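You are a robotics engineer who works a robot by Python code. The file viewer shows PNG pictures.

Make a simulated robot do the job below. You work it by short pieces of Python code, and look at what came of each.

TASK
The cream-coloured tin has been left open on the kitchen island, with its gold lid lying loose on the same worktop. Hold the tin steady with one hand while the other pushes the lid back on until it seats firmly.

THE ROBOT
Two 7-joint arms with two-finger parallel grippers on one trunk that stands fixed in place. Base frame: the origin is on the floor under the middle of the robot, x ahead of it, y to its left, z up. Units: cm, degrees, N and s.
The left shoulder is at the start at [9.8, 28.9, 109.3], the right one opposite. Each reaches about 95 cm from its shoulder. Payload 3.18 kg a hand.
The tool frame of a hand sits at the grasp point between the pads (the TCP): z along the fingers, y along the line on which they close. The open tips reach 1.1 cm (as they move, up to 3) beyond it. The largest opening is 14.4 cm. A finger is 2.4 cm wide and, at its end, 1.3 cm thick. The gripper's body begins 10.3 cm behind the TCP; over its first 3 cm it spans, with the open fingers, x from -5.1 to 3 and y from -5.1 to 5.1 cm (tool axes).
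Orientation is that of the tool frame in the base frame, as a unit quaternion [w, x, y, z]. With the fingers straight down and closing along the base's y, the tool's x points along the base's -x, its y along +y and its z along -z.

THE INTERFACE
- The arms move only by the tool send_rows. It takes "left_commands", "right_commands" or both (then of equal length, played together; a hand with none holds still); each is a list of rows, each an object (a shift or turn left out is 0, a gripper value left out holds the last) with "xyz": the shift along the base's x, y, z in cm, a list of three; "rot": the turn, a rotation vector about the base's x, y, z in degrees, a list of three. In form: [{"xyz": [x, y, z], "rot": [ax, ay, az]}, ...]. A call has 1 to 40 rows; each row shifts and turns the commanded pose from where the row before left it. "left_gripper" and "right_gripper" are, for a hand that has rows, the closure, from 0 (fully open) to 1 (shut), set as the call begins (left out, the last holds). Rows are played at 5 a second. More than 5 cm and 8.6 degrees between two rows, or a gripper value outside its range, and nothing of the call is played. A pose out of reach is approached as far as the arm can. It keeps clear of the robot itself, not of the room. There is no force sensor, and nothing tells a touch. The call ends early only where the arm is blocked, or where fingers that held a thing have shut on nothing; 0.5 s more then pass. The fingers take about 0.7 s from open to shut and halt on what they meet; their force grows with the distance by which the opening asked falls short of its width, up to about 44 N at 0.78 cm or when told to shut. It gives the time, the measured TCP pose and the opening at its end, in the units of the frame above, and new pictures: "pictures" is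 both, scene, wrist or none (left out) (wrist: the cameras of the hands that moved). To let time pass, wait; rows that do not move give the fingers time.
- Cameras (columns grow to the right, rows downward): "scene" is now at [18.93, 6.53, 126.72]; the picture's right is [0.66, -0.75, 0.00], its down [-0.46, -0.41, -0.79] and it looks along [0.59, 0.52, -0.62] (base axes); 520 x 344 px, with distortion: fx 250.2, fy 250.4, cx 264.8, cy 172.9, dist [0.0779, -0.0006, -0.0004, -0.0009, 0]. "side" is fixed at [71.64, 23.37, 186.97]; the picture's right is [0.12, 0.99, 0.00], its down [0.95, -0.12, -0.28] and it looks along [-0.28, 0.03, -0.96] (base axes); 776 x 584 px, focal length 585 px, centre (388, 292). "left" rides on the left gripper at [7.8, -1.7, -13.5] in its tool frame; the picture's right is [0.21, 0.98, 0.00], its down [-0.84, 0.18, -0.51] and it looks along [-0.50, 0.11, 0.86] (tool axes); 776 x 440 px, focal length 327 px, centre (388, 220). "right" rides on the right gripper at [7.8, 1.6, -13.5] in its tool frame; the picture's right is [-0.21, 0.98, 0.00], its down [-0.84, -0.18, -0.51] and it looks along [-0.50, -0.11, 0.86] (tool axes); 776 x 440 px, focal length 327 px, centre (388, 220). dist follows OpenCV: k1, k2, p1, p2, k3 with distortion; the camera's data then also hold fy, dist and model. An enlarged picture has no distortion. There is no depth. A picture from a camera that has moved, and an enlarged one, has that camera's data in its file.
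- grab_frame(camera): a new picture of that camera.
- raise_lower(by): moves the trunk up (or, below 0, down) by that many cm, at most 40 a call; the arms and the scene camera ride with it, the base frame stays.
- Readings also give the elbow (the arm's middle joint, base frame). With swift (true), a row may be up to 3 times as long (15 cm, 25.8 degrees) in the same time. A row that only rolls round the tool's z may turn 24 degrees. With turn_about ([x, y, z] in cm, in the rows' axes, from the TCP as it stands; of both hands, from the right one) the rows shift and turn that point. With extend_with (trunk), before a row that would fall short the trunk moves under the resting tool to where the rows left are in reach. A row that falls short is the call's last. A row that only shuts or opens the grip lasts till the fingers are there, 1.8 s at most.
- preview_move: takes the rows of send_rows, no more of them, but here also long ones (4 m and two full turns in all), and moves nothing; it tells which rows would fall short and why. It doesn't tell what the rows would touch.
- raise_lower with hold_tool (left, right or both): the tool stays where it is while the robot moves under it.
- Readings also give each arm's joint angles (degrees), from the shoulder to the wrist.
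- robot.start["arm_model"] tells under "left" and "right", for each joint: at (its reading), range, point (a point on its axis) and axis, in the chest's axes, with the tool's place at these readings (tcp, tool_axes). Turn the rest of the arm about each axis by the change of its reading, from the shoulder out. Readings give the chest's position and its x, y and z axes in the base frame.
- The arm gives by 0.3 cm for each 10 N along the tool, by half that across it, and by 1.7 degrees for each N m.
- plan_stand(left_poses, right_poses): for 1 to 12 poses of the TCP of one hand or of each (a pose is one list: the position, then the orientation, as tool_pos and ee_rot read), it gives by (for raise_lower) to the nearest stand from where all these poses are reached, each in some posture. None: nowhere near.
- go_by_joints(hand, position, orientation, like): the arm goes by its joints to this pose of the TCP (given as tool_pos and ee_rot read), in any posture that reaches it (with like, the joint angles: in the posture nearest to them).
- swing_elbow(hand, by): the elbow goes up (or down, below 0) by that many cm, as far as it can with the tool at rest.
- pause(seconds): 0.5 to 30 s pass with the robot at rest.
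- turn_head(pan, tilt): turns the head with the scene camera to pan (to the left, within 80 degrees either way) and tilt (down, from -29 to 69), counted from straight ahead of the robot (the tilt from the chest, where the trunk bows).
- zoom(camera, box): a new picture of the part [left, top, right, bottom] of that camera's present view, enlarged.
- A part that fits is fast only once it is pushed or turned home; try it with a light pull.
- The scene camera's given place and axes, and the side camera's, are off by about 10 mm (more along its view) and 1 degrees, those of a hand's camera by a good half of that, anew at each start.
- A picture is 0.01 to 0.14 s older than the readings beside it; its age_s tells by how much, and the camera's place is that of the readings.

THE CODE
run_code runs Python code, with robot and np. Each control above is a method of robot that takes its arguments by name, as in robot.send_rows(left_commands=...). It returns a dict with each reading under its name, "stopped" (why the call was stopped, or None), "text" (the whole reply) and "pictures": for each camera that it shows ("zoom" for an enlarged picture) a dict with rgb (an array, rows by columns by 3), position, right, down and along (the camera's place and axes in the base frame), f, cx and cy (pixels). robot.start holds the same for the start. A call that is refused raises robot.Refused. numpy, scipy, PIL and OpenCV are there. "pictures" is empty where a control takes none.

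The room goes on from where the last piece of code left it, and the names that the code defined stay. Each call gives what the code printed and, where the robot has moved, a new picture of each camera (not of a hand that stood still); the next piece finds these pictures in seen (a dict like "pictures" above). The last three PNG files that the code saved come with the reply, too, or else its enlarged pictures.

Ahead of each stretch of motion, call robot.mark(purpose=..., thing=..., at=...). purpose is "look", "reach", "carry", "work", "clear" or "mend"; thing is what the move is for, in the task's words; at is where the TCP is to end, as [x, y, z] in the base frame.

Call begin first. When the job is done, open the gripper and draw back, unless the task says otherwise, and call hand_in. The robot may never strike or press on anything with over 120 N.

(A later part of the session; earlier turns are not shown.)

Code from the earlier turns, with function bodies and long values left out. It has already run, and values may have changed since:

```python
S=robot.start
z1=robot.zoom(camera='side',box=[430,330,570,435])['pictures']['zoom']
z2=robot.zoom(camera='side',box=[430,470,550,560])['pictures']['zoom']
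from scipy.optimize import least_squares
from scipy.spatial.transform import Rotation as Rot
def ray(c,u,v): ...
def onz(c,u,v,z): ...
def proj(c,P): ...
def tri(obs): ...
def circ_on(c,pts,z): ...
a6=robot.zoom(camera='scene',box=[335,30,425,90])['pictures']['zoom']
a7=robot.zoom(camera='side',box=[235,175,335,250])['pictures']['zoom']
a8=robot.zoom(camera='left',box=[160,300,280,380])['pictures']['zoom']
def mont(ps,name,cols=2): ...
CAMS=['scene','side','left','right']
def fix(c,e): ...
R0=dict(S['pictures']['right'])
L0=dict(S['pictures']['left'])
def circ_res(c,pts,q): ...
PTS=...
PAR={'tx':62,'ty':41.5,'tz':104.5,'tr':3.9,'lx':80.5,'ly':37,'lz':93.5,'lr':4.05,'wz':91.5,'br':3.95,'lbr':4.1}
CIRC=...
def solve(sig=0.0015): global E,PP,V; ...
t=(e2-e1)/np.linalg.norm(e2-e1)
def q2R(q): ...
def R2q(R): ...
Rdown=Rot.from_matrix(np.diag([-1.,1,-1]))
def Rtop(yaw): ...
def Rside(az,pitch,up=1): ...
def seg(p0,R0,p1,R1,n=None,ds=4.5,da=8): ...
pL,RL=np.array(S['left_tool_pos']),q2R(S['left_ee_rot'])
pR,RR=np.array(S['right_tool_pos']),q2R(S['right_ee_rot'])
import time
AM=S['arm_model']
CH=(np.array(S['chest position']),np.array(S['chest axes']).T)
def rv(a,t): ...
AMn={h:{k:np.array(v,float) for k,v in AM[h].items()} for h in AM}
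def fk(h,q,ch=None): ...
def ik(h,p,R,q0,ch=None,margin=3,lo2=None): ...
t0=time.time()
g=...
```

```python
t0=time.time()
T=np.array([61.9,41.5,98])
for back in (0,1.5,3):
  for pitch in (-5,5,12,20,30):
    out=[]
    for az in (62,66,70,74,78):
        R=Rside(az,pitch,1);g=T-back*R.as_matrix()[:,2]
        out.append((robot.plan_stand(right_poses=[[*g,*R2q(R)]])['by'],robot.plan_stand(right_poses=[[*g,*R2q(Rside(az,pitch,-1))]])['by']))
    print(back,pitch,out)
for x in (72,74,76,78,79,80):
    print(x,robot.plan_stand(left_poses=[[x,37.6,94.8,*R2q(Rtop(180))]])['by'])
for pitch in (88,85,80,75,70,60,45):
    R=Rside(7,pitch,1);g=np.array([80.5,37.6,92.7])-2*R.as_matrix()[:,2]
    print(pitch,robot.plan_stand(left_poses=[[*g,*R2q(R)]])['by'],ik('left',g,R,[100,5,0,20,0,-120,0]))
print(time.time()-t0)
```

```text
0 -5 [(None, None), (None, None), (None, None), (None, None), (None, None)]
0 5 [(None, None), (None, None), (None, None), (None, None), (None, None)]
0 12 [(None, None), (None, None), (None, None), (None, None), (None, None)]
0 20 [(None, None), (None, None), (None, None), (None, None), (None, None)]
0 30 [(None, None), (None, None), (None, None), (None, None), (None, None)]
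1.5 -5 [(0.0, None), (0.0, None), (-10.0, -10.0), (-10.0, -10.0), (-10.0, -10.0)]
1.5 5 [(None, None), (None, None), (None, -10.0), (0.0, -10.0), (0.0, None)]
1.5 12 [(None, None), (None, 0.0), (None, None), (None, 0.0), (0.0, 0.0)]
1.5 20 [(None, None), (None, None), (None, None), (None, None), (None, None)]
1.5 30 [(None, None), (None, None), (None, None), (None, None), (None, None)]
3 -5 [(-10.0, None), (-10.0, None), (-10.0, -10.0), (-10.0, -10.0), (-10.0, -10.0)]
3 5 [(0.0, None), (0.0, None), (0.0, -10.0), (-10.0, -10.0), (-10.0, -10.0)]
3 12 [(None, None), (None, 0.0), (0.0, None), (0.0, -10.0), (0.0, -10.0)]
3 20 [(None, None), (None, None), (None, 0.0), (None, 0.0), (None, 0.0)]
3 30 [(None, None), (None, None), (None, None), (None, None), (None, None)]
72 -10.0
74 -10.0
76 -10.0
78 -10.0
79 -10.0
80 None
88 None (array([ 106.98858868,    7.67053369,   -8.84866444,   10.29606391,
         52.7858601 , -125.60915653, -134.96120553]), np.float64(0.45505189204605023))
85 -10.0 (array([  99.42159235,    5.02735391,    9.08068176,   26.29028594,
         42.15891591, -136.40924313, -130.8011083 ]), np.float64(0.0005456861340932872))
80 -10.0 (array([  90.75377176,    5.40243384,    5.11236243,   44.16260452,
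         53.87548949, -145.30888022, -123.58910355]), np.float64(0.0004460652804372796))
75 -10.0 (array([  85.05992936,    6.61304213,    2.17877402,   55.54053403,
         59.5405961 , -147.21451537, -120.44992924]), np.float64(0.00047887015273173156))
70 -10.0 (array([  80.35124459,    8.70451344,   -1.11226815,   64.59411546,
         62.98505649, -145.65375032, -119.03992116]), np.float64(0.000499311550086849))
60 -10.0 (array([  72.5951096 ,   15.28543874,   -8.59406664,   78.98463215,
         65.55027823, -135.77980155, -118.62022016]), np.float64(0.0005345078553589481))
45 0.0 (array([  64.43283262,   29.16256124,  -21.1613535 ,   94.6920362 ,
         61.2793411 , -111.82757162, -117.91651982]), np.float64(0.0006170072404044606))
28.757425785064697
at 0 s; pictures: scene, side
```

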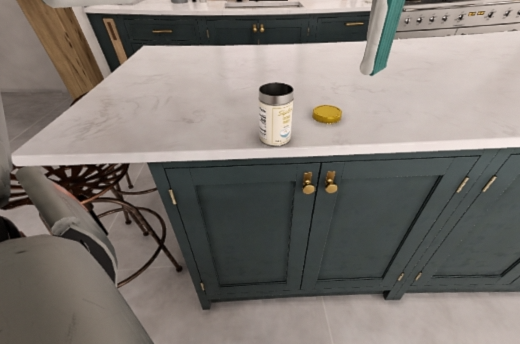

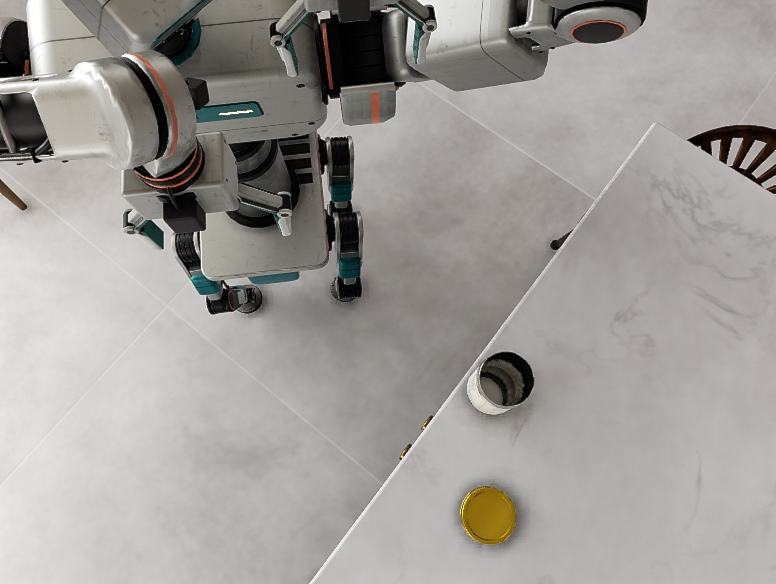

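```python
np.set_printoptions(suppress=True,linewidth=160)
qL0=np.array(S['left_joint angles']);qR0=np.array(S['right_joint angles'])
for up in (1,-1):
 for pitch in (0,6,12):
  for az in (66,72,78):
    R=Rside(az,pitch,up);g=T-1.0*R.as_matrix()[:,2];pre=g-10*R.as_matrix()[:,2]
    q,e=ik('right',g,R,[100,-15,-85,60,-100,30,0 if up>0 else -150])
    rows=seg(pR,RR,pre,R,1)+seg(pre,R,g,R,1)
    print(up,pitch,az,q.round(),round(e,2),robot.preview_move(right_commands=rows)['text'][:190])
for pitch in (80,75,70):
  for up in (1,-1):
   for az in (-30,0,30):
    R=Rside(az,pitch,up);g=np.array([80.5,37.6,92.7])-2*R.as_matrix()[:,2]
    q,e=ik('left',g,R,[100,20,-40,50,-100,130,0 if up>0 else -170])
    g2=g+[-18.6,3.9,11.3]
    q2,e2=ik('left',g2,R,q)
    print(pitch,up,az,q.round(),round(e,2),fk('left',q)[2][3].round(),q2.round(),round(e2,2),fk('left',q2)[2][3].round())
```

```text
1 0 66 [  73.  -20.  -69.   62. -161.   15.   22.] 0.24 right hand would fall short: row 2 (row 2: the arm would meet the robot's body; short by 2.1 cm and 0.0 degrees; another posture of the arm reaches the last pose; with extend_with the robot 
1 0 72 [  78.  -19.  -74.   58. -120.    7.   -7.] 0.0 every row is in reach
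1 0 78 [ 78. -20. -69.  52. -69.  16. -66.] 0.0 right hand would fall short: row 2 (row 2: the arm would meet the robot's body; short by 1.2 cm and 0.0 degrees; the last pose is in reach with the trunk moved by -10.0 cm; with extend_with 
1 6 66 [  77.  -20.  -70.   63. -158.   23.   19.] 0.0 right hand would fall short: row 2 (row 2: the arm would meet the robot's body; short by 8.8 cm and 0.0 degrees; no clear posture reaches the last pose from here; with extend_with the robot 
1 6 72 [  82.  -18.  -75.   59. -127.   15.    2.] 0.0 every row is in reach
1 6 78 [ 82. -19. -71.  54. -89.  20. -43.] 0.0 every row is in reach
1 12 66 [  82.  -20.  -73.   63. -152.   30.   17.] 0.0 every row is in reach
1 12 72 [  89.  -18.  -81.   59. -125.   19.    7.] 0.0 right hand would fall short: row 2 (row 2: the arm would meet the robot's body; short by 0.6 cm and 0.0 degrees; no clear posture reaches the last pose from here; it does with the tool turne
1 12 78 [ 89. -19. -77.  53. -92.  22. -31.] 0.0 right hand would fall short: row 2 (row 2: the arm would meet the robot's body; short by 1.1 cm and 0.0 degrees; another posture of the arm reaches the last pose; with extend_with the robot 
-1 0 66 [  73.  -20.  -69.   62. -161.   15. -158.] 0.24 right hand would fall short: row 1, 2 (row 1: joint 5 at its end (1 is at the shoulder); short by 9.4 cm and 27.0 degrees; no clear posture reaches the last pose from here; with extend_with 
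-1 0 72 [  81.  -18.  -78.   58. -131.    5. -169.] 0.0 right hand would fall short: row 1, 2 (row 1: joint 5 at its end (1 is at the shoulder); short by 8.2 cm and 24.0 degrees; the last pose is in reach with the trunk moved by -5.0 cm; with ext
-1 0 78 [  96.  -19. -102.   52. -115.  -15. -147.] 0.0 every row is in reach
-1 6 66 [  78.  -19.  -72.   63. -159.   22. -156.] 0.0 right hand would fall short: row 1, 2 (row 1: joint 5 at its end (1 is at the shoulder); short by 6.6 cm and 19.0 degrees; the last pose is in reach with the trunk moved by -5.0 cm; with ext
-1 6 72 [  87.  -17.  -82.   59. -132.   11. -164.] 0.0 every row is in reach
-1 6 78 [ 103.  -19. -108.   54. -114.  -12. -140.] 0.0 right hand would fall short: row 2 (row 2: the arm would meet the robot's body; short by 2.3 cm and 0.0 degrees; the last pose is in reach with the trunk moved by -5.0 cm; with extend_with t
-1 12 66 [  88.  -19.  -80.   63. -152.   26. -150.] 0.0 every row is in reach
-1 12 72 [  95.  -18.  -89.   59. -125.   14. -161.] 0.0 every row is in reach
-1 12 78 [ 107.  -20. -109.   53. -148.   -8. -104.] 0.01 right hand would fall short: row 2 (row 2: the arm would meet the robot's body; short by 5.5 cm and 0.0 degrees; another posture of the arm reaches the last pose; with extend_with the robot 
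80 1 -30 [ 108.   27.  -78.   38. -132.  113.  -56.] 0.0 [ 43.  43. 113.] [ 119.   58.  -78.   88. -131.  133.  -46.] 0.0 [ 31.  58. 116.]
80 1 0 [ 107.   28.  -77.   44. -138.  114.  -22.] 0.0 [ 43.  43. 112.] [ 119.   57.  -79.   91. -137.  135.  -15.] 0.0 [ 31.  58. 116.]
80 1 30 [ 108.   25.  -78.   42. -144.  117.    6.] 0.0 [ 44.  42. 113.] [ 121.   54.  -81.   91. -142.  140.   13.] 0.0 [ 32.  57. 117.]
80 -1 -30 [ 141.   33. -144.   84.  -92.   52. -169.] 9.3 [ 37.  47. 126.] [ 167.   52. -144.  112. -100.   77. -169.] 9.29 [ 23.  56. 130.]
80 -1 0 [ 131.   31. -131.   66.  -90.   75. -169.] 3.93 [ 39.  46. 123.] [ 164.   48. -143.   98.  -90.   88. -169.] 2.52 [ 25.  55. 131.]
80 -1 30 [ 114.   25.  -95.   42. -126.  109. -169.] 0.0 [ 44.  42. 115.] [ 132.   54.  -96.   91. -129.  129. -160.] 0.0 [ 31.  57. 120.]
75 1 -30 [ 105.   33.  -73.   49. -132.  109.  -50.] 0.0 [ 42.  46. 111.] [ 115.   61.  -72.   93. -130.  129.  -42.] 0.0 [ 30.  59. 114.]
75 1 0 [ 104.   33.  -73.   55. -140.  110.  -15.] 0.0 [ 42.  46. 111.] [ 116.   59.  -73.   97. -138.  132.  -11.] 0.0 [ 30.  59. 115.]
75 1 30 [ 106.   29.  -76.   53. -148.  116.   13.] 0.0 [ 43.  44. 111.] [ 120.   56.  -79.   97. -146.  139.   16.] 0.0 [ 32.  57. 116.]
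75 -1 -30 [ 141.   35. -144.   85.  -91.   49. -169.] 8.29 [ 36.  48. 126.] [ 167.   55. -143.  113. -101.   75. -169.] 8.54 [ 22.  58. 128.]
75 -1 0 [ 132.   33. -131.   68.  -90.   72. -169.] 2.59 [ 39.  47. 123.] [ 166.   50. -144.  101.  -90.   85. -169.] 1.39 [ 23.  56. 130.]
75 -1 30 [ 106.   29.  -77.   53. -146.  115. -167.] 0.0 [ 43.  44. 112.] [ 121.   56.  -80.   97. -144.  138. -163.] 0.0 [ 32.  57. 117.]
70 1 -30 [ 101.   37.  -68.   57. -132.  105.  -46.] 0.0 [ 41.  49. 110.] [ 109.   64.  -65.   96. -128.  124.  -39.] 0.0 [ 28.  60. 113.]
70 1 0 [ 101.   37.  -69.   64. -143.  107.  -10.] 0.0 [ 41.  49. 109.] [ 112.   62.  -68.  102. -139.  128.   -7.] 0.0 [ 29.  60. 113.]
70 1 30 [ 103.   32.  -74.   62. -153.  114.   18.] 0.0 [ 42.  46. 110.] [ 118.   57.  -77.  102. -149.  138.   19.] 0.0 [ 31.  58. 116.]
70 -1 -30 [ 141.   37. -144.   87.  -91.   45. -169.] 7.32 [ 35.  49. 126.] [ 167.   59. -142.  115. -104.   74. -169.] 7.84 [ 21.  59. 127.]
70 -1 0 [ 132.   34. -131.   70.  -90.   69. -169.] 1.27 [ 38.  48. 123.] [ 167.   53. -143.  103.  -93.   83. -169.] 0.31 [ 22.  57. 129.]
70 -1 30 [ 104.   32.  -76.   62. -151.  113. -161.] 0.0 [ 42.  46. 111.] [ 119.   57.  -78.  102. -148.  136. -160.] 0.0 [ 31.  58. 116.]
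at 0 s; pictures: scene, side
```

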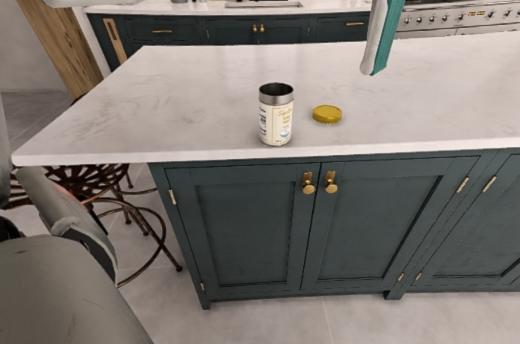

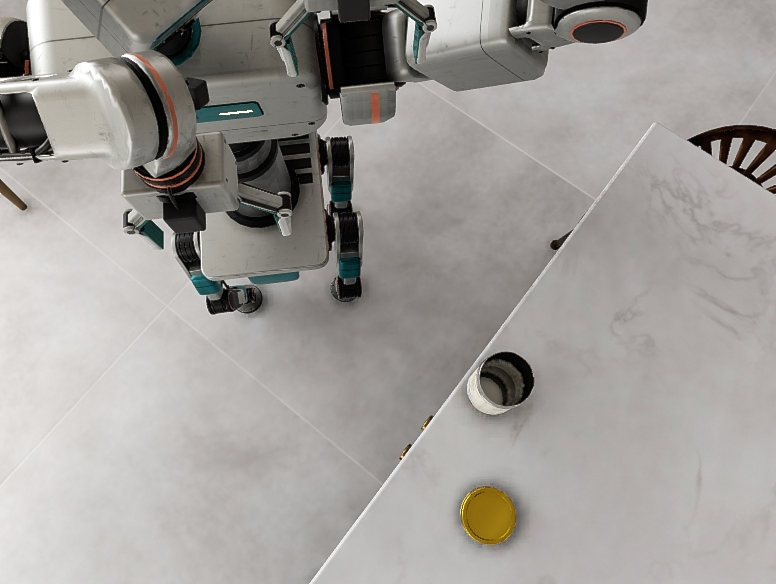

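```python
def ease(n,a=0.2):
    s=np.linspace(0,1,n+1);m=(s[:-1]+s[1:])/2
    v=np.minimum(1,np.minimum(m,1-m)/a+0.15);return np.concatenate([[0],np.cumsum(v)/v.sum()])
def bez(P,s):
    P=[np.array(p,float) for p in P]
    while len(P)>1: P=[(1-s)*a+s*b for a,b in zip(P[:-1],P[1:])]
    return P[0]
def path(P,R0,R1,n,a=0.2):
    w=(R1*R0.inv()).as_rotvec()
    return [(bez(P,s),Rot.from_rotvec(w*s)*R0) for s in ease(n,a)]
def rows_of(ps): return [{'xyz':(b[0]-a[0]).tolist(),'rot':(b[1]*a[1].inv()).as_rotvec(degrees=True).tolist()} for a,b in zip(ps[:-1],ps[1:])]
def lim(rows): return round(max(np.linalg.norm(r['xyz']) for r in rows),1),round(max(np.linalg.norm(r['rot']) for r in rows),1)
SPH=np.array([[0,7.8,0,1.5],[0,-7.8,0,1.5],[0,8,-5,2],[0,-8,-5,2],[-1,0,-13,6.5],[8,0,-15,3.5],[0,0,-20,6],[0,0,-27,7]],float)
def sph(p): return p[0]+p[1].apply(SPH[:,:3])
def gap(a,b): return (np.linalg.norm(sph(a)[:,None]-sph(b)[None],axis=2)-SPH[:,3][:,None]-SPH[:,3][None]).min()
RgR=Rside(72,6,1);aR=RgR.as_matrix()[:,2];gR=T-1.2*aR;preR=gR-8*aR
RgL=Rside(-15,80,1);aL=RgL.as_matrix()[:,2];gL=np.array([80.5,37.6,92.9])-2*aL;preL=gL-7*aL
N=24
PL=path([pL,[45,48,128],[72,41,121],preL],RL,RgL,N);PR=path([pR,[50,10,106],preR-8*aR,preR],RR,RgR,N)
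print(lim(rows_of(PL)),lim(rows_of(PR)),[round(gap(a,b)) for a,b in zip(PL,PR)])
def tingap(p):
    s=sph(p);dr=np.maximum(0,np.linalg.norm(s[:,:2]-T[:2],axis=1)-4);dz=np.maximum(0,s[:,2]-104.6);return (np.hypot(dr,dz)-SPH[:,3]).min()
print([round(tingap(p)) for p in PL],[round(tingap(p)) for p in PR])
extL=[{'xyz':(gL-preL).tolist()},{'xyz':[-5,1,14]},{'xyz':[-13.6,2.9,0]},{'xyz':[0,0,-4]}]
extR=[{},{},{'xyz':(gR-preR).tolist()},{}]
print(robot.preview_move(left_commands=rows_of(PL)+extL,right_commands=rows_of(PR)+extR)['text'])
```

```text
(np.float64(4.0), np.float64(8.0)) (np.float64(2.3), np.float64(6.2)) [10, 10, 10, 11, 13, 13, 14, 15, 16, 18, 19, 20, 21, 21, 19, 16, 14, 12, 9, 8, 7, 7, 7, 8, 8]
[40, 40, 39, 37, 35, 31, 28, 25, 22, 20, 18, 17, 16, 15, 13, 11, 9, 8, 7, 7, 8, 10, 9, 8, 8] [32, 32, 31, 29, 28, 26, 24, 22, 20, 19, 17, 16, 14, 13, 12, 11, 10, 9, 9, 8, 8, 7, 7, 7, 7]
left hand would fall short: row 3, 4, 5, 6, 7, 8, 9 (row 3: joint 1, 6 at its end (1 is at the shoulder); short by 3.1 cm and 5.0 degrees; another posture of the arm reaches the last pose; with extend_with the robot looks for a place from which the rows are in reach)
right hand would fall short: row 27 (row 27: the arm would meet the robot's body; short by 0.7 cm and 0.0 degrees; no clear posture reaches the last pose from here; with extend_with the robot looks for a place from which the rows are in reach)
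at 0 s; pictures: scene, side
```

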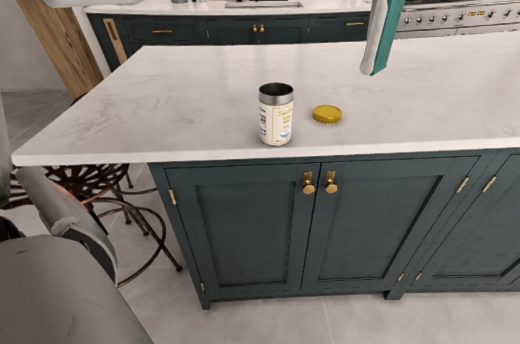

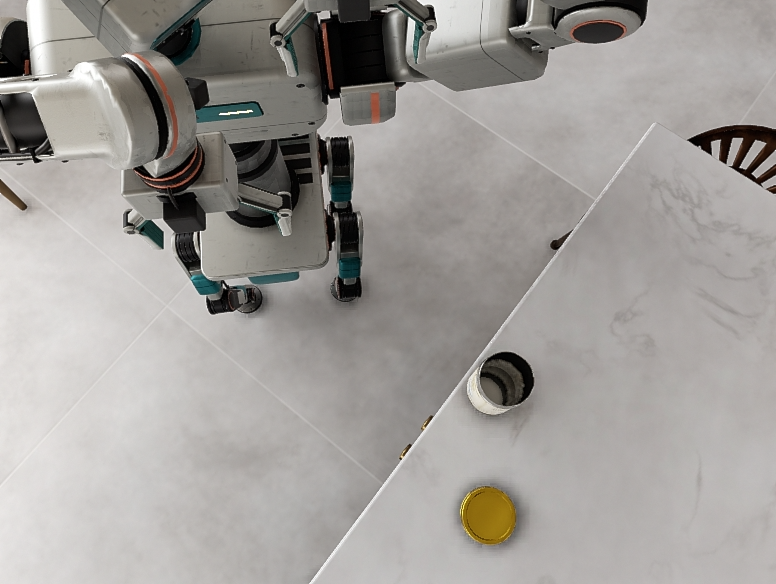

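```python
def jpath(h,q0,p0,R0,p1,R1,q1,n,a=0.2):
    A0=fk(h,q0);A1=fk(h,q1);out=[]
    d0,d1=p0-A0[0],p1-A1[0];w0=(R0*Rot.from_matrix(A0[1]).inv()).as_rotvec();w1=(R1*Rot.from_matrix(A1[1]).inv()).as_rotvec()
    for s in ease(n,a):
        P,M,_,_=fk(h,q0+(q1-q0)*s);out.append((P+d0*(1-s)+d1*s,Rot.from_rotvec(w0*(1-s)+w1*s)*Rot.from_matrix(M)))
    return out
q1,e=ik('left',preL,RgL,[112,25,-75,40,-130,115,-40]);print(q1.round(),e)
PL=jpath('left',qL0,pL,RL,preL,RgL,q1,N)
print(np.array([p[0] for p in PL[::3]]).round(),lim(rows_of(PL)),[round(tingap(p)) for p in PL],[round(gap(a,b)) for a,b in zip(PL,PR)])
print(robot.preview_move(left_commands=rows_of(PL)+extL)['text'])
for pitch in (-4,0,4,8):
  for az in (70,74,78):
    R=Rside(az,pitch,1);a=R.as_matrix()[:,2];pre=T-9*a
    P=path([pR,[50,10,106],pre-8*a,pre],RR,R,N)
    tx=robot.preview_move(right_commands=rows_of(P)+[{'xyz':(a*2).tolist()}]*3+[{'xyz':(a*.5).tolist()}]*6)['text']
    print(pitch,az,[robot.plan_stand(right_poses=[[*(T-b*a),*R2q(R)]])['by'] for b in (0.3,0.7,1.1)],tx[28:125])
```

```text
[ 115.   28.  -82.   40. -134.  120.  -43.] 4.4557676510136905e-05
[[ 23.  25. 126.]
 [ 27.  24. 127.]
 [ 36.  22. 129.]
 [ 46.  22. 128.]
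 [ 56.  23. 126.]
 [ 65.  26. 121.]
 [ 72.  30. 114.]
 [ 77.  35. 106.]
 [ 79.  38. 102.]] (np.float64(3.8), np.float64(8.5)) [40, 40, 39, 39, 38, 36, 35, 33, 32, 30, 29, 27, 25, 23, 22, 20, 18, 16, 15, 13, 12, 10, 9, 8, 8] [10, 9, 8, 7, 6, 4, 3, 4, 5, 7, 9, 10, 9, 8, 7, 7, 7, 8, 7, 6, 7, 7, 7, 8, 8]
every row is in reach
-4 70 [None, None, None] 
-4 74 [None, 0.0, 0.0]  row 33 (row 33: the arm would meet the robot's body; short by 0.3 cm and 0.0 degrees; the last p
-4 78 [None, None, None]  row 27 (row 27: the arm would meet the robot's body; short by 1.9 cm and 0.0 degrees; the last p
0 70 [None, 0.0, 0.0] 
0 74 [None, None, None]  row 31 (row 31: the arm would meet the robot's body; short by 0.5 cm and 0.0 degrees; no clear p
0 78 [None, None, -10.0]  row 29, 33 (row 29: the arm would meet the robot's body; short by 0.3 cm and 0.0 degrees; no cle
4 70 [None, None, 0.0]  row 29 (row 29: the arm would meet the robot's body; short by 0.5 cm and 0.0 degrees; no clear p
4 74 [0.0, 0.0, 0.0]  row 33 (row 33: the arm would meet the robot's body; short by 0.5 cm and 0.0 degrees; the last p
4 78 [0.0, 0.0, 0.0]  row 33 (row 33: the arm would meet the robot's body; short by 0.4 cm and 0.0 degrees; no clear p
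8 70 [None, None, None]  row 33 (row 33: the arm would meet the robot's body; short by 0.4 cm and 0.0 degrees; no clear p
8 74 [None, 0.0, None]  row 33 (row 33: the arm would meet the robot's body; short by 0.4 cm and 0.0 degrees; no clear p
8 78 [None, None, None]
at 0 s; pictures: scene, side
```

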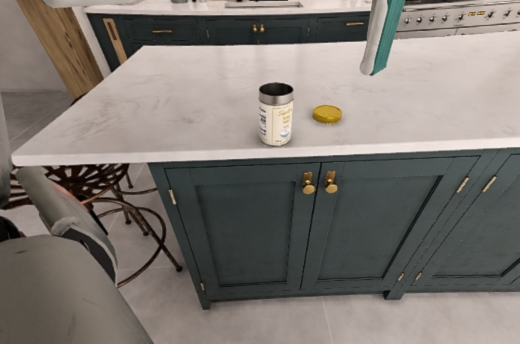

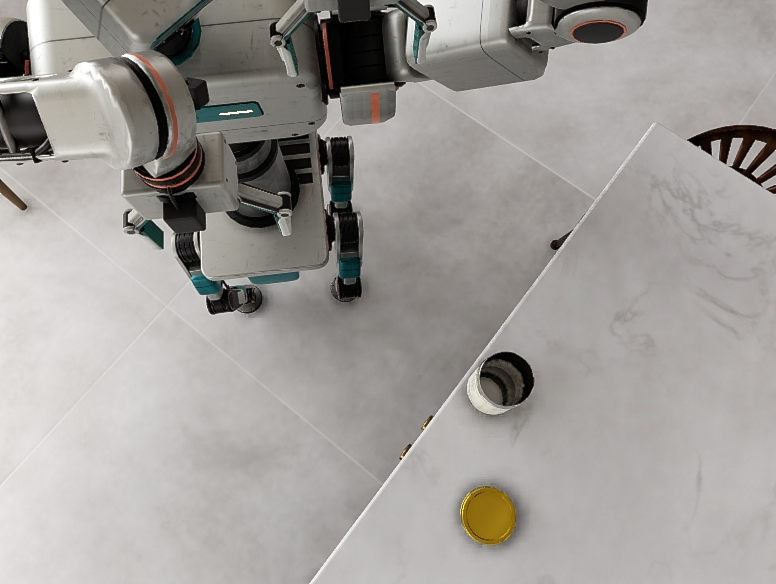

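```python
N=25
PL=jpath('left',qL0,pL,RL,preL,RgL,q1,N)
PL=[(p+np.array([0,9,-1.5])*np.sin(np.pi*s)**1.5 if 0<s<0.9999 else p,R) for (p,R),s in zip(PL,ease(N))]
for az,pitch in ((70,0),(72,4),(72,8),(74,8),(70,8)):
    R=Rside(az,pitch,1);a=R.as_matrix()[:,2];pre=T-9*a
    P=path([pR,[50,10,106],pre-8*a,pre],RR,R,N)
    eR=[{},{}]+[{'xyz':(a*2).tolist()}]*4+[{}]
    eL=extL[:2]+[{'xyz':[-3.4,.72,0]}]*4+extL[3:]
    print(az,pitch,lim(rows_of(PL)),round(min(gap(u,v) for u,v in zip(PL,P)),1),round(min(tingap(u) for u in PL),1),robot.preview_move(left_commands=rows_of(PL)+eL,right_commands=rows_of(P)+eR)['text'][:300])
```

```text
70 0 (np.float64(3.4), np.float64(8.1)) 7.4 7.6 every row is in reach
72 4 (np.float64(3.4), np.float64(8.1)) 7.1 7.6 right hand would fall short: row 31 (row 31: the arm would meet the robot's body; short by 0.7 cm and 0.0 degrees; another posture of the arm reaches the last pose; with extend_with the robot looks for a place from which the rows are in reach)
72 8 (np.float64(3.4), np.float64(8.1)) 6.5 7.6 every row is in reach
74 8 (np.float64(3.4), np.float64(8.1)) 6.2 7.6 right hand would fall short: row 31 (row 31: the arm would meet the robot's body; short by 0.9 cm and 0.0 degrees; another posture of the arm reaches the last pose; with extend_with the robot looks for a place from which the rows are in reach)
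70 8 (np.float64(3.4), np.float64(8.1)) 6.8 7.6 right hand would fall short: row 31 (row 31: the arm would meet the robot's body; short by 0.8 cm and 0.0 degrees; no clear posture reaches the last pose from here; with extend_with the robot looks for a place from which the rows are in reach)
at 0 s; pictures: scene, side
```

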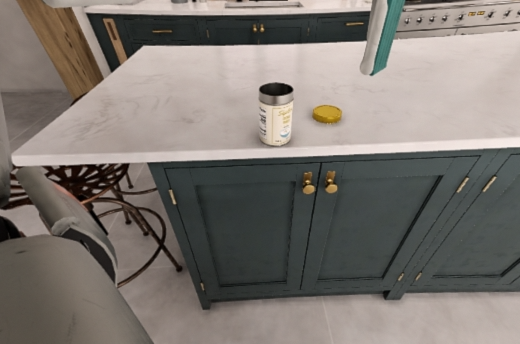

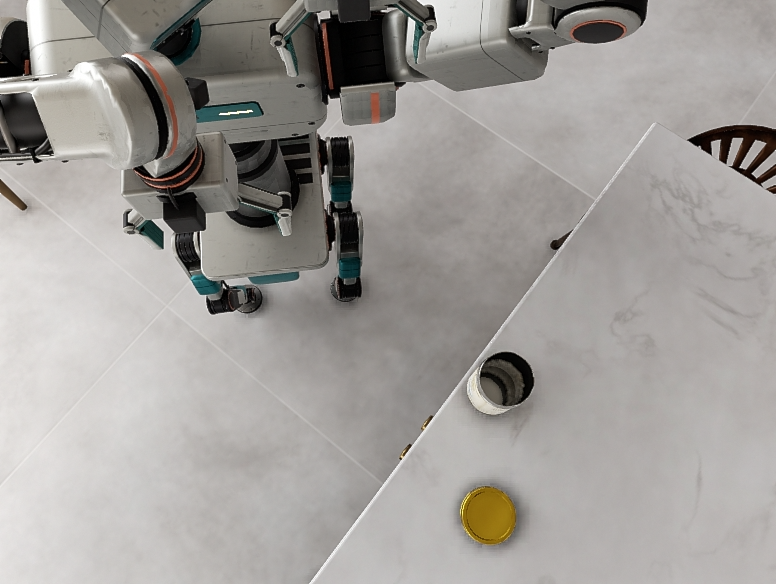

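```python
RgR=Rside(72,8,1);aR=RgR.as_matrix()[:,2];preR=T-9*aR
PR=path([pR,[50,10,106],preR-8*aR,preR],RR,RgR,N)
robot.mark(purpose='reach',thing='gold lid (left hand) and cream-coloured tin (right hand)',at=preL.round(1).tolist())
r=robot.send_rows(left_commands=rows_of(PL),right_commands=rows_of(PR),left_gripper=0.25,right_gripper=0.22)
print(r['text']);print(preL,preR)
cmdL=(preL.copy(),RgL);cmdR=(preR.copy(),RgR);r1=r
```

```text
t: 5.7
left_tool_pos: [79.01, 38.04, 101.96]
left_ee_rot: [0.012, 0.988, -0.13, 0.088]
left_width: 10.78
left_joint angles: [115.7, 27.7, -82.2, 39.8, -133.4, 119.5, -43.1]
left_elbow: [42.54, 43.17, 116.86]
right_tool_pos: [59.18, 33.0, 99.37]
right_ee_rot: [-0.386, 0.61, 0.445, 0.53]
right_width: 11.17
right_joint angles: [77.1, -6.0, -69.4, 82.4, -143.0, 30.4, 6.5]
right_elbow: [42.22, -22.2, 94.3]
left joints allow a turn about the tool's z of: [130.0, -220.0]
right joints allow a turn about the tool's z of: [30.0, -230.0]
trunk travel left (down, up): [-17.7, 19.2]
chest position: [7.94, 0.06, 109.82]
chest axes: [[0.9727, 0.0, -0.2322], [0.0, 1.0, 0.0001], [0.2322, -0.0001, 0.9727]]
head pan, tilt: [41.6, 38.0]
[ 78.99041866  38.0044911  101.76326978] [59.14591304 33.0237919  99.25255791]
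at 6 s; pictures: scene, right, left, side
```

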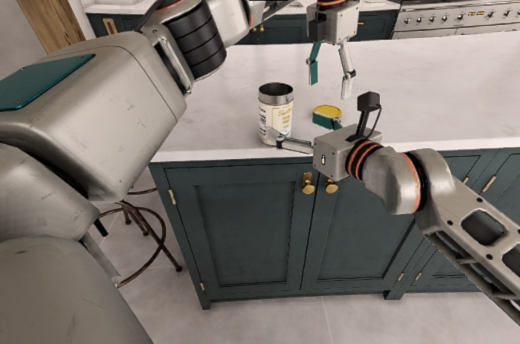

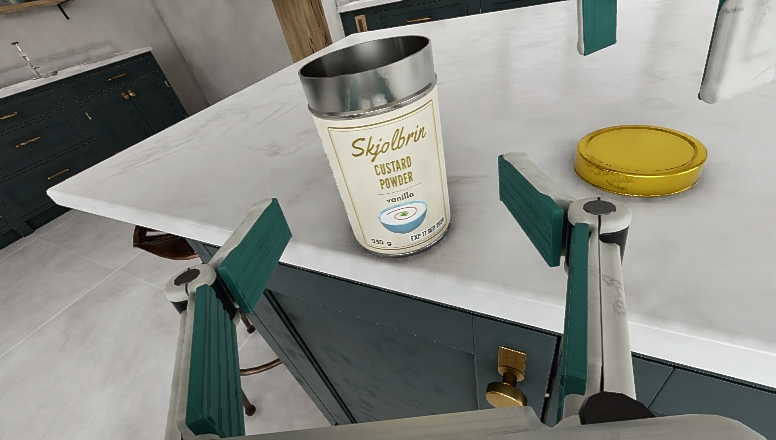

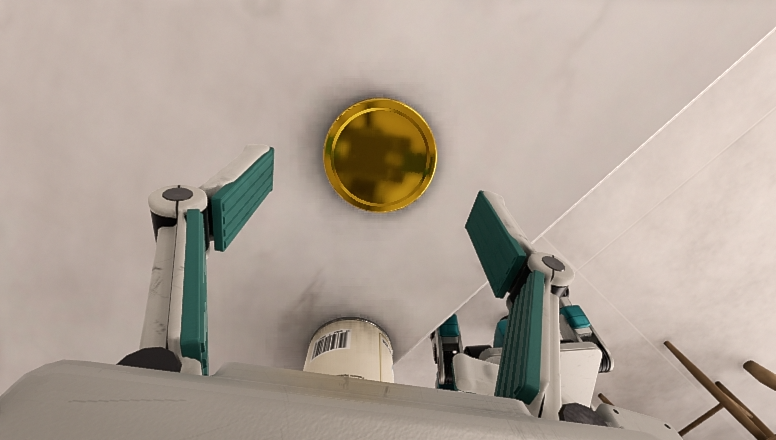

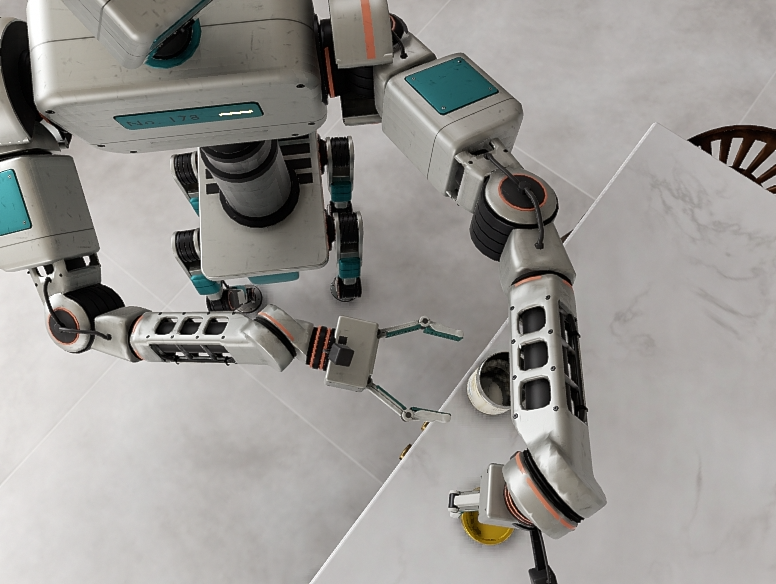

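```python
def Z(cam,box):
    c=robot.zoom(camera=cam,box=box)['pictures']['zoom'];c['cam']=cam;return c
R1=dict(seen['right']);R1['cam']='right';L1=dict(seen['left']);L1['cam']='left'
b1=Z('right',[280,25,456,125]);b2=Z('right',[320,175,496,275]);b3=Z('right',[550,110,726,210])
b4=Z('left',[265,90,495,220]);b5=Z('left',[280,305,420,385]);b6=Z('right',[560,0,754,110])
b7=Z('left',[230,120,530,290]);b8=Z('right',[240,120,540,290]);b9=Z('right',[430,335,580,420])
mont([b1,b2,b3],'m1.png',1);mont([b4,b5,b6],'m2.png',1);mont([b7,b8,b9],'m3.png',1)
```

```text
at 6 s; pictures: m1.png, m2.png, m3.png
```

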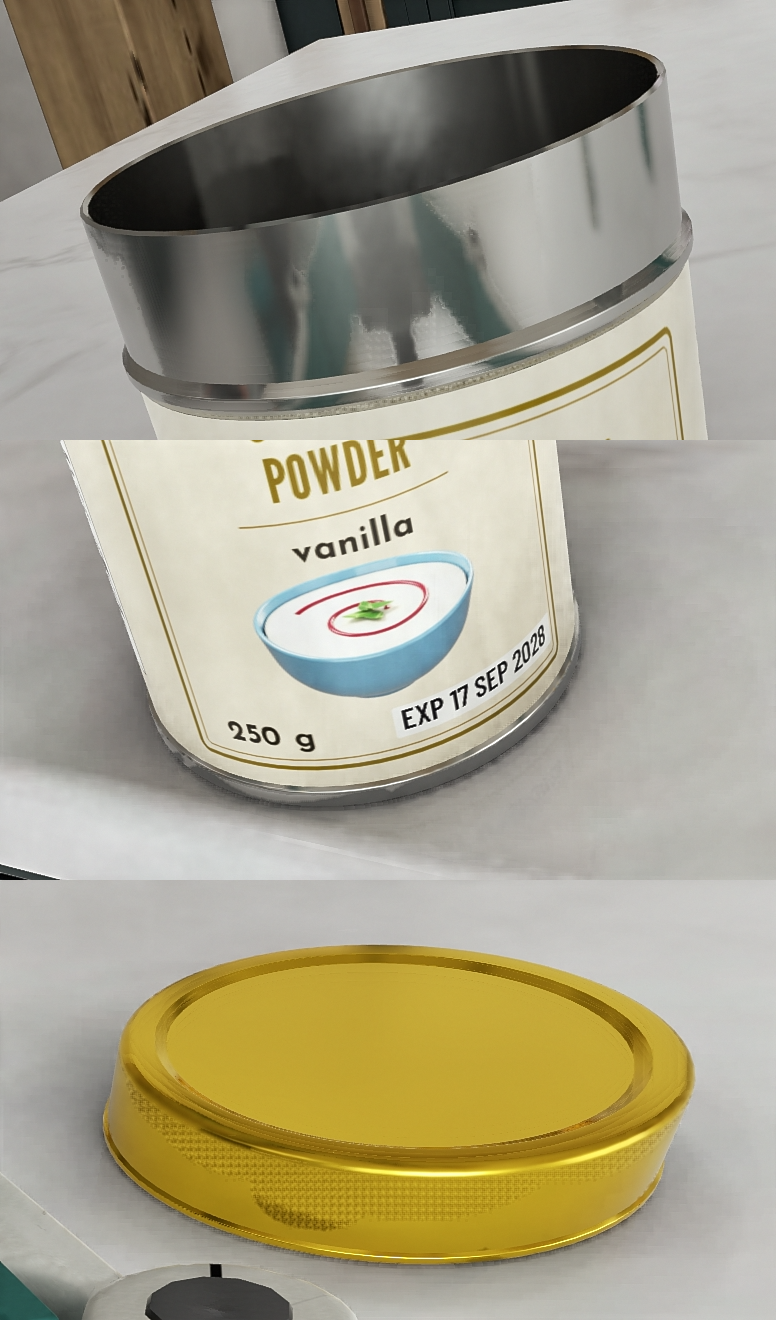

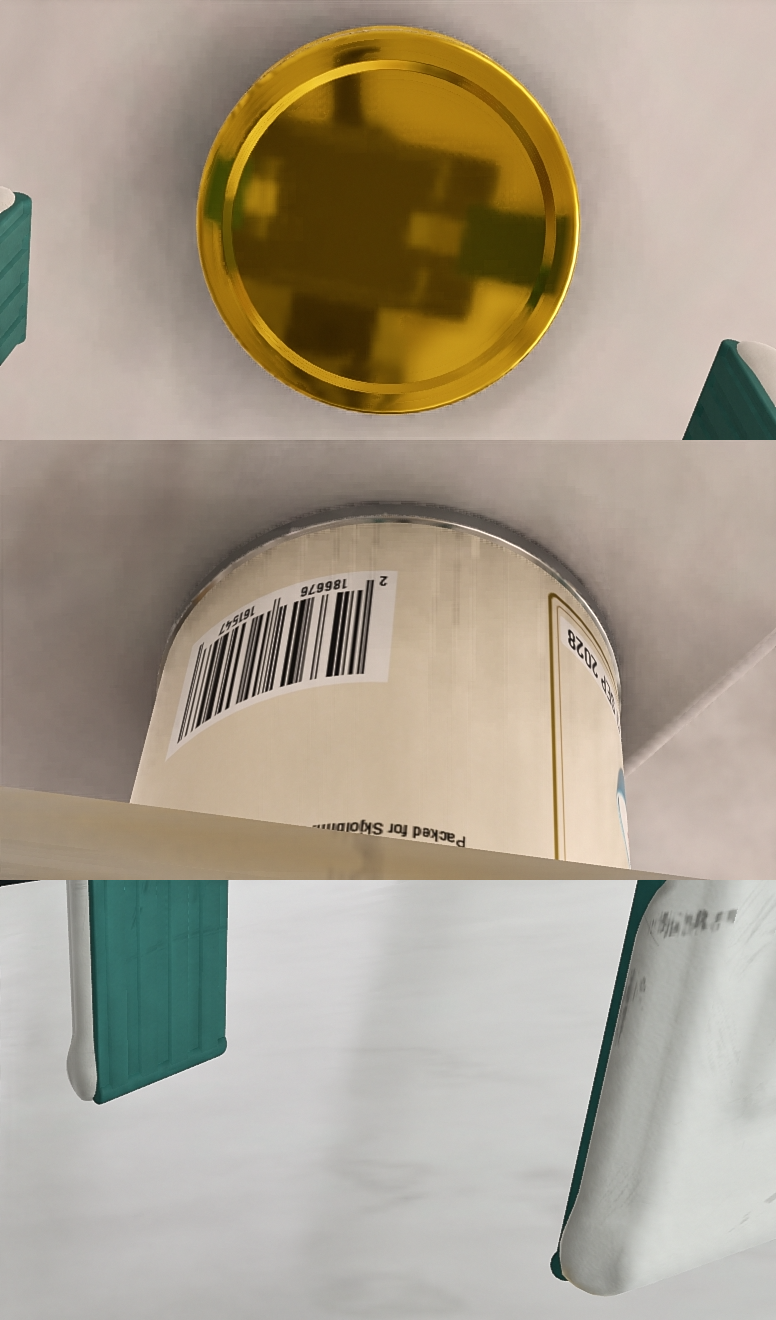

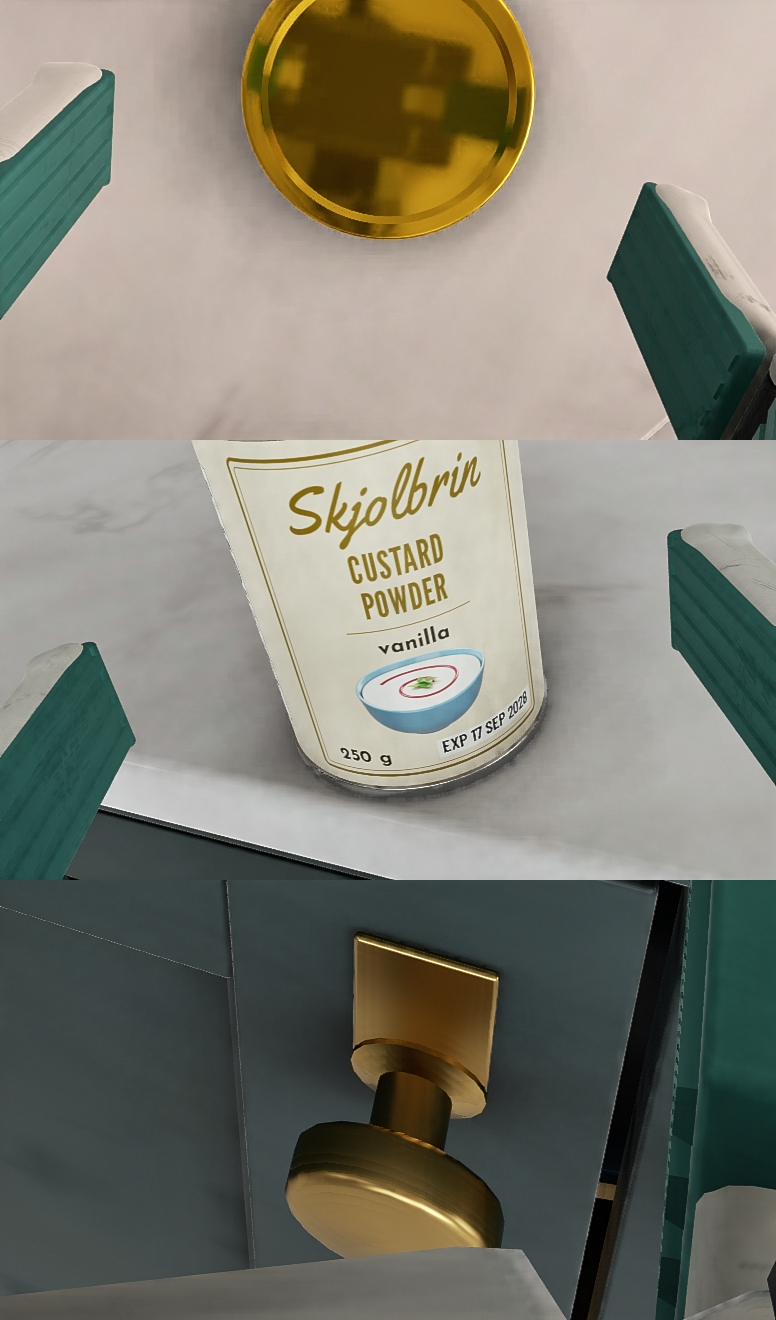

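```python
def pose(r,h): return np.array(r[h+'_tool_pos']),q2R(r[h+'_ee_rot']),r[h+'_width']
TIPS=[]
def addtips(c,ps,key,l):
    for (sx,sy),uv in l.items(): TIPS.append((c,ps,key,sx,sy,uv))
addtips(b7,pose(r1,'left'),'d11',{(1,-1):(113,71),(-1,-1):(110,183),(1,1):(645,183),(-1,1):(607,277)})
addtips(b8,pose(r1,'right'),'d11r',{(1,-1):(95,203),(-1,-1):(135,302),(1,1):(668,91),(-1,1):(672,207)})
addtips(b6,pose(r1,'left'),'d11',{(-1,-1):(99,223),(1,-1):(226,172),(-1,1):(555,397)})
addtips(L0,pose(S,'left'),'d14',{(1,-1):(227,148),(-1,-1):(228,192),(1,1):(517,208),(-1,1):(501,243)})
addtips(R0,pose(S,'right'),'d14',{(1,-1):(239,214),(-1,-1):(257,252),(1,1):(541,158),(-1,1):(540,201)})
addtips(a6,pose(S,'right'),'d14',{(1,1):(220,259),(-1,1):(298,211)})
addtips(a8,pose(S,'right'),'d14',{(1,1):(335,67)});addtips(a7,pose(S,'right'),'d14',{(-1,1):(362,470)})
PTS.pop('f1');PTS.pop('f2')
PAR.update(d11=2,d11r=2,d14=1.1,hw=1.15,gr=3.3,gz=93.5,dw=0.,bz=102.5,bdr=4.0)
PRI={'d14':(1.1,.1),'hw':(1.15,.1),'dw':(0,.05)}
PTS['p3'].append((b9,356,55));PTS['p4'].append((b9,499,97));PTS['fTL'].append((b8,227,20));PTS['fBL'].append((b2,207,308))
PTS['cor'].append((R1,47,190));PTS['fBR']=[(b5,552,155),(z1,262,435),(b2,555,217)];PTS['fTR']=[(b1,668,330),(z1,312,401)]
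CIRC+=[(('tx','ty','tz','tr'),b1,[(81,212),(666,68),(600,44),(360,78),(200,129),(170,236),(400,199),(570,140)]),
(('tx','ty','wz','br'),b2,[(340,367),(230,352),(460,340),(550,277)]),
(('tx','ty','bz','bdr'),b1,[(122,355),(692,230),(250,402),(430,373),(600,310)]),
(('lx','ly','lz','lr'),b3,[(119,165),(695,200),(380,65),(550,88),(220,84),(450,293),(250,264),(620,272)]),
(('lx','ly','wz','lbr'),b3,[(103,250),(420,384),(250,356),(580,363),(662,300)]),
(('lx','ly','lz','lr'),b4,[(197,222),(579,220),(388,27),(388,414),(252,85),(524,84),(254,358),(523,357)]),
(('lx','ly','gz','gr'),b4,[(232,222),(545,225),(388,68),(388,383)]),
(('lx','ly','gz','gr'),b3,[(167,160),(634,190),(380,83),(440,267)]),
(('lx','ly','gz','gr'),z2,[(241,290),(526,305),(385,145),(380,451)]),
(('tx','ty','wz','br'),b5,[(390,61),(260,95),(520,92)])]
def solve(sig=0.0015):
    global E,V,PP
    pn=list(PTS);sn=list(PAR)
    x0=np.concatenate([np.concatenate([E[k] for k in CAMS]),[V.get(k,PAR[k]) for k in sn],np.concatenate([PP[k] if k in PP else tri(PTS[k])[0] for k in pn])])
    n=6*len(CAMS)
    def unpack(x):
        return {k:x[6*i:6*i+6] for i,k in enumerate(CAMS)},dict(zip(sn,x[n:n+len(sn)])),dict(zip(pn,x[n+len(sn):].reshape(-1,3)))
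    def f(x):
        E,V,PP=unpack(x);r=[];cache={}
        def F(c):
            if id(c) not in cache: cache[id(c)]=fix(c,E[c['cam']])
            return cache[id(c)]
        for k in CAMS:
            s=np.array([.7,.7,1.2,.9,.9,.9]) if k[0]=='s' else np.array([.5,.5,.6,.5,.5,.5])
            r.append(E[k]/s)
        for k,(m,s) in PRI.items(): r.append([(V[k]-m)/s])
        for k in pn:
            for c,u,v in PTS[k]: r.append((proj(F(c),PP[k])[0]-[u,v])/c['f']/max(sig*1.5,1/c['f']))
        for c,(p,R,w),key,sx,sy,uv in TIPS:
            r.append((proj(F(c),p+R.apply([sx*V['hw'],sy*(w/2+V['dw']),V[key]]))[0]-uv)/c['f']/0.003)
        for names,c,p in CIRC: r.append(circ_res(F(c),p,[V[a] for a in names])/c['f']/sig/1.5)
        return np.concatenate(r)
    r=least_squares(f,x0,loss='soft_l1',f_scale=2,max_nfev=30)
    E,V,PP=unpack(r.x)
    sd=np.sqrt(np.diag(np.linalg.pinv(r.jac.T@r.jac)))
    print('cost',round(r.cost,1),len(r.fun),'max',np.abs(r.fun).max().round(1))
    for k in CAMS: print(k,E[k].round(2))
    print({k:(round(float(V[k]),2),round(float(sd[n+i]),2)) for i,k in enumerate(sn)})
solve()
for names,c,p in CIRC: print(names,c['cam'],np.round(circ_on(fix(c,E[c['cam']]),p,V[names[2]])[0],2))
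```

```text
cost 80.4 246 max 3.9
scene [ 0.46  0.42  0.49 -1.83 -0.69  0.22]
side [ 0.05  0.2   1.27  0.51 -0.   -0.07]
left [ 0.46  0.23  0.19 -0.5   0.47 -0.34]
right [ 0.21  0.13  0.72  0.46 -0.33 -0.3 ]
{'tx': (61.6, 0.04), 'ty': (41.29, 0.05), 'tz': (104.49, 0.04), 'tr': (3.83, 0.02), 'lx': (79.85, 0.03), 'ly': (37.5, 0.03), 'lz': (93.57, 0.04), 'lr': (3.98, 0.02), 'wz': (91.94, 0.05), 'br': (3.96, 0.05), 'lbr': (4.07, 0.03), 'd11': (2.42, 0.05), 'd11r': (1.82, 0.09), 'd14': (1.27, 0.06), 'hw': (1.18, 0.02), 'gr': (3.25, 0.02), 'gz': (93.57, 0.05), 'dw': (0.05, 0.03), 'bz': (102.6, 0.04), 'bdr': (3.97, 0.03)}
('tx', 'ty', 'tz', 'tr') side [61.56 41.27  3.81]
('tx', 'ty', 'tz', 'tr') scene [61.57 41.3   3.82]
('tx', 'ty', 'tz', 'tr') left [61.48 41.31  3.83]
('tx', 'ty', 'tz', 'tr') right [61.59 41.43  3.82]
('lx', 'ly', 'lz', 'lr') side [79.88 37.5   3.97]
('lx', 'ly', 'lz', 'lr') scene [80.   37.6   3.98]
('lx', 'ly', 'lz', 'lr') left [79.95 37.58  4.03]
('tx', 'ty', 'wz', 'br') scene [61.01 40.88  3.39]
('tx', 'ty', 'wz', 'br') left [61.28 41.22  3.79]
('tx', 'ty', 'wz', 'br') side [61.72 41.1   3.77]
('lx', 'ly', 'wz', 'lbr') scene [79.7  37.31  3.86]
('lx', 'ly', 'wz', 'lbr') left [79.61 37.46  3.8 ]
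('lx', 'ly', 'wz', 'lbr') side [79.85 37.5   4.05]
('tx', 'ty', 'tz', 'tr') right [61.62 41.34  3.9 ]
('tx', 'ty', 'wz', 'br') right [61.63 41.34  4.01]
('tx', 'ty', 'bz', 'bdr') right [61.59 41.3   3.97]
('lx', 'ly', 'lz', 'lr') right [79.86 37.51  4.  ]
('lx', 'ly', 'wz', 'lbr') right [79.88 37.5   4.09]
('lx', 'ly', 'lz', 'lr') left [79.86 37.48  3.97]
('lx', 'ly', 'gz', 'gr') left [79.84 37.49  3.25]
('lx', 'ly', 'gz', 'gr') right [79.84 37.51  3.24]
('lx', 'ly', 'gz', 'gr') side [79.87 37.5   3.26]
('tx', 'ty', 'wz', 'br') left [61.71 41.19  3.85]
at 6 s; pictures: none, as the robot has not moved
```

```python
HE={}
for h in ('left','right'):
    p,R,_=pose(S,h);c=S['pictures'][h];A=np.stack([c['right'],c['down'],c['along']],1)
    HE[h]=(R.inv().apply(c['position']-p),R.inv()*Rot.from_matrix(A));print(HE[h][0],HE[h][1].as_matrix().round(4).T.tolist())
def toolof(c):
    h=c['cam'];R=Rot.from_matrix(np.stack([c['right'],c['down'],c['along']],1))*HE[h][1].inv()
    return c['position']-R.apply(HE[h][0]),R
for c,Rc in ((b7,RgL),(L1,RgL),(b8,RgR)): print(toolof(c)[0],(toolof(c)[1]*Rc.inv()).as_rotvec(degrees=True))
for i,(c,ps,key,sx,sy,uv) in enumerate(TIPS):
    if key=='d11': TIPS[i]=(c,(*toolof(b7),ps[2]),key,sx,sy,uv)
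    if key=='d11r': TIPS[i]=(c,(*toolof(b8),ps[2]),key,sx,sy,uv)
solve()
c1=Z('scene',[295,55,375,108]);c2=Z('side',[400,310,480,370]);c3=Z('side',[390,385,470,445])
mont([c1,c2,c3],'m1.png',1)
```

```text
[  7.87333135  -1.67135334 -13.54666865] [[0.2085, 0.978, 0.0006], [-0.8428, 0.18, -0.5072], [-0.4962, 0.1052, 0.8618]]
[  8.00716075   1.64716075 -13.57074568] [[-0.207, 0.9783, 0.0006], [-0.8429, -0.178, -0.5077], [-0.4966, -0.1056, 0.8615]]
[ 78.80803626  37.94761853 101.80600011] [-0.19302888 -0.0687571   0.06492939]
[ 78.80803626  37.94761853 101.80600011] [-0.19302888 -0.0687571   0.06492939]
[58.98176819 33.00859499 99.00407485] [-0.16933968  0.04890051  0.19557428]
cost 39.4 246 max 2.9
scene [ 0.53  0.2   0.52 -2.1  -0.74  0.1 ]
side [ 0.04  0.14  1.42  0.5  -0.02 -0.08]
left [ 0.54  0.42  0.14 -0.29  0.35 -0.4 ]
right [ 0.17  0.28  0.79  0.63 -0.31 -0.43]
{'tx': (61.51, 0.03), 'ty': (41.24, 0.05), 'tz': (104.41, 0.03), 'tr': (3.82, 0.02), 'lx': (79.75, 0.03), 'ly': (37.48, 0.02), 'lz': (93.55, 0.04), 'lr': (3.99, 0.02), 'wz': (91.91, 0.05), 'br': (3.94, 0.05), 'lbr': (4.06, 0.03), 'd11': (2.3, 0.04), 'd11r': (2.23, 0.07), 'd14': (1.15, 0.05), 'hw': (1.18, 0.01), 'gr': (3.25, 0.02), 'gz': (93.55, 0.05), 'dw': (0.08, 0.02), 'bz': (102.51, 0.04), 'bdr': (3.96, 0.03)}
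at 6 s; pictures: m1.png
```

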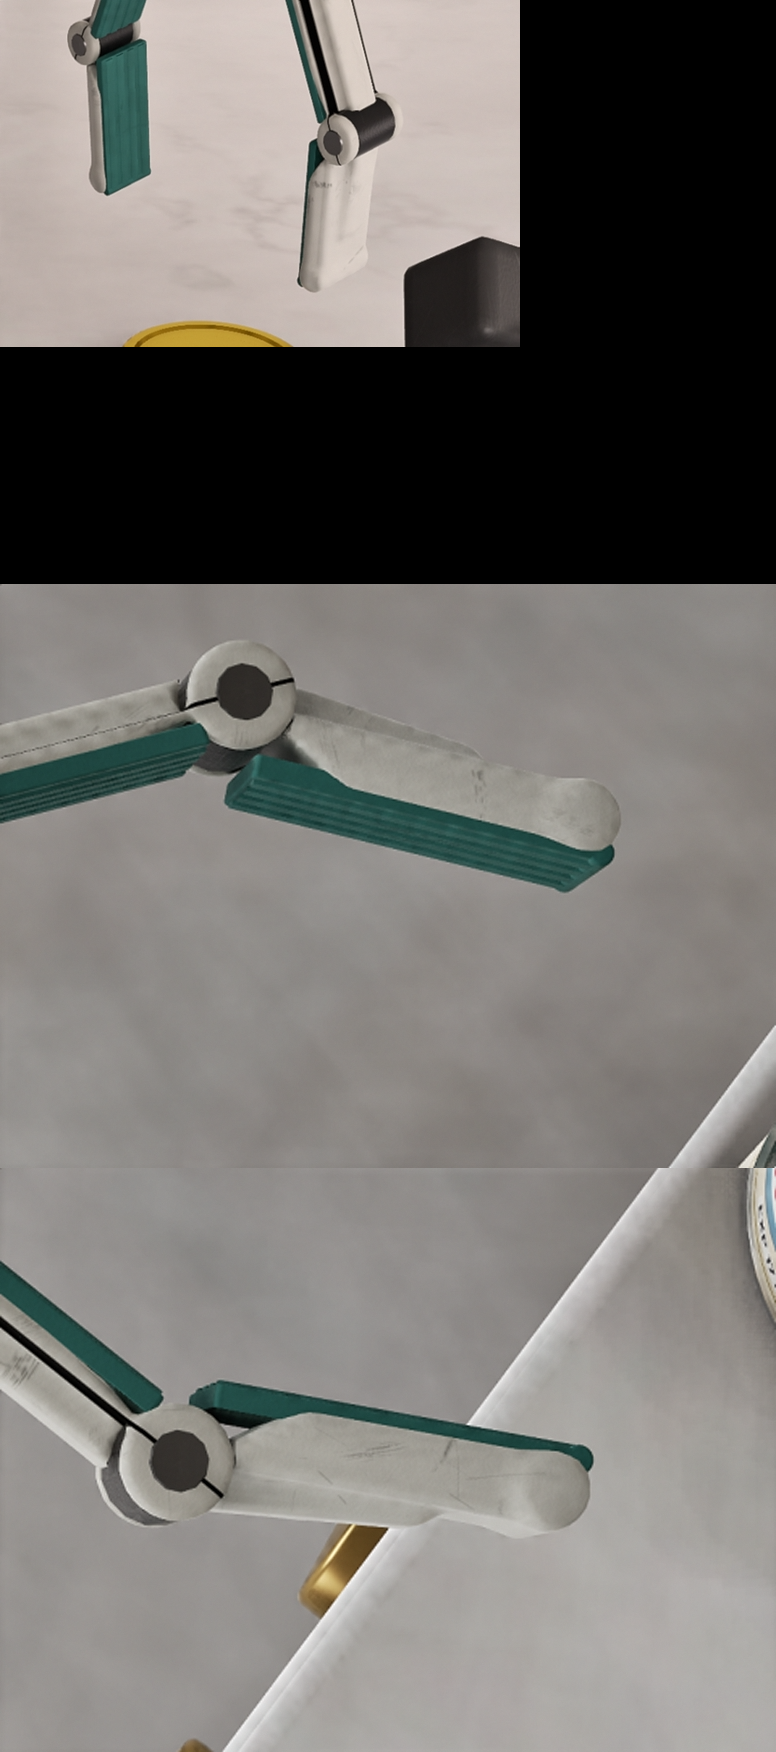

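```python
T=np.array([V['tx'],V['ty'],98.0])
RgL2=Rside(-15,84,1);aL=RgL2.as_matrix()[:,2]
gL=np.array([V['lx'],V['ly'],92.9])-2.22*aL
gR=T-0.9*aR
pl,_=toolof(b7);pr,_=toolof(b8)
rl=rows_of(path([pl,gL+[0,0,3.5],gL],RgL,RgL2,7,0.35));rr=rows_of(path([pr,gR],RgR,RgR,7,0.35))
pv=robot.preview_move(left_commands=rl,right_commands=rr)['text'];print(pv,gL,gR)
if pv.startswith('every'):
    robot.mark(purpose='reach',thing='gold lid (left hand) and cream-coloured tin (right hand)',at=gL.round(1).tolist())
    r2=robot.send_rows(left_commands=rl,right_commands=rr);print(r2['text'])
```

```text
every row is in reach [79.52851124 37.54243153 95.10783861] [61.23712508 40.39173254 98.12525579]
t: 8.1
left_tool_pos: [79.68, 37.62, 95.19]
left_ee_rot: [0.007, 0.99, -0.13, 0.051]
left_width: 10.78
left_joint angles: [110.4, 23.8, -82.9, 33.4, -133.2, 116.7, -44.4]
left_elbow: [43.95, 40.75, 113.99]
right_tool_pos: [61.15, 40.34, 98.37]
right_ee_rot: [-0.386, 0.61, 0.445, 0.53]
right_width: 11.17
right_joint angles: [87.7, -17.3, -81.2, 60.0, -128.6, 14.4, 11.7]
right_elbow: [42.33, -15.26, 100.65]
left joints allow a turn about the tool's z of: [130.0, -220.0]
right joints allow a turn about the tool's z of: [0.0, -40.0]
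trunk travel left (down, up): [-17.7, 19.2]
chest position: [7.92, 0.07, 109.86]
chest axes: [[0.9729, 0.0, -0.2311], [0.0, 1.0, 0.0], [0.2311, 0.0, 0.9729]]
head pan, tilt: [41.6, 38.0]
at 8 s; pictures: scene, right, left, side
```

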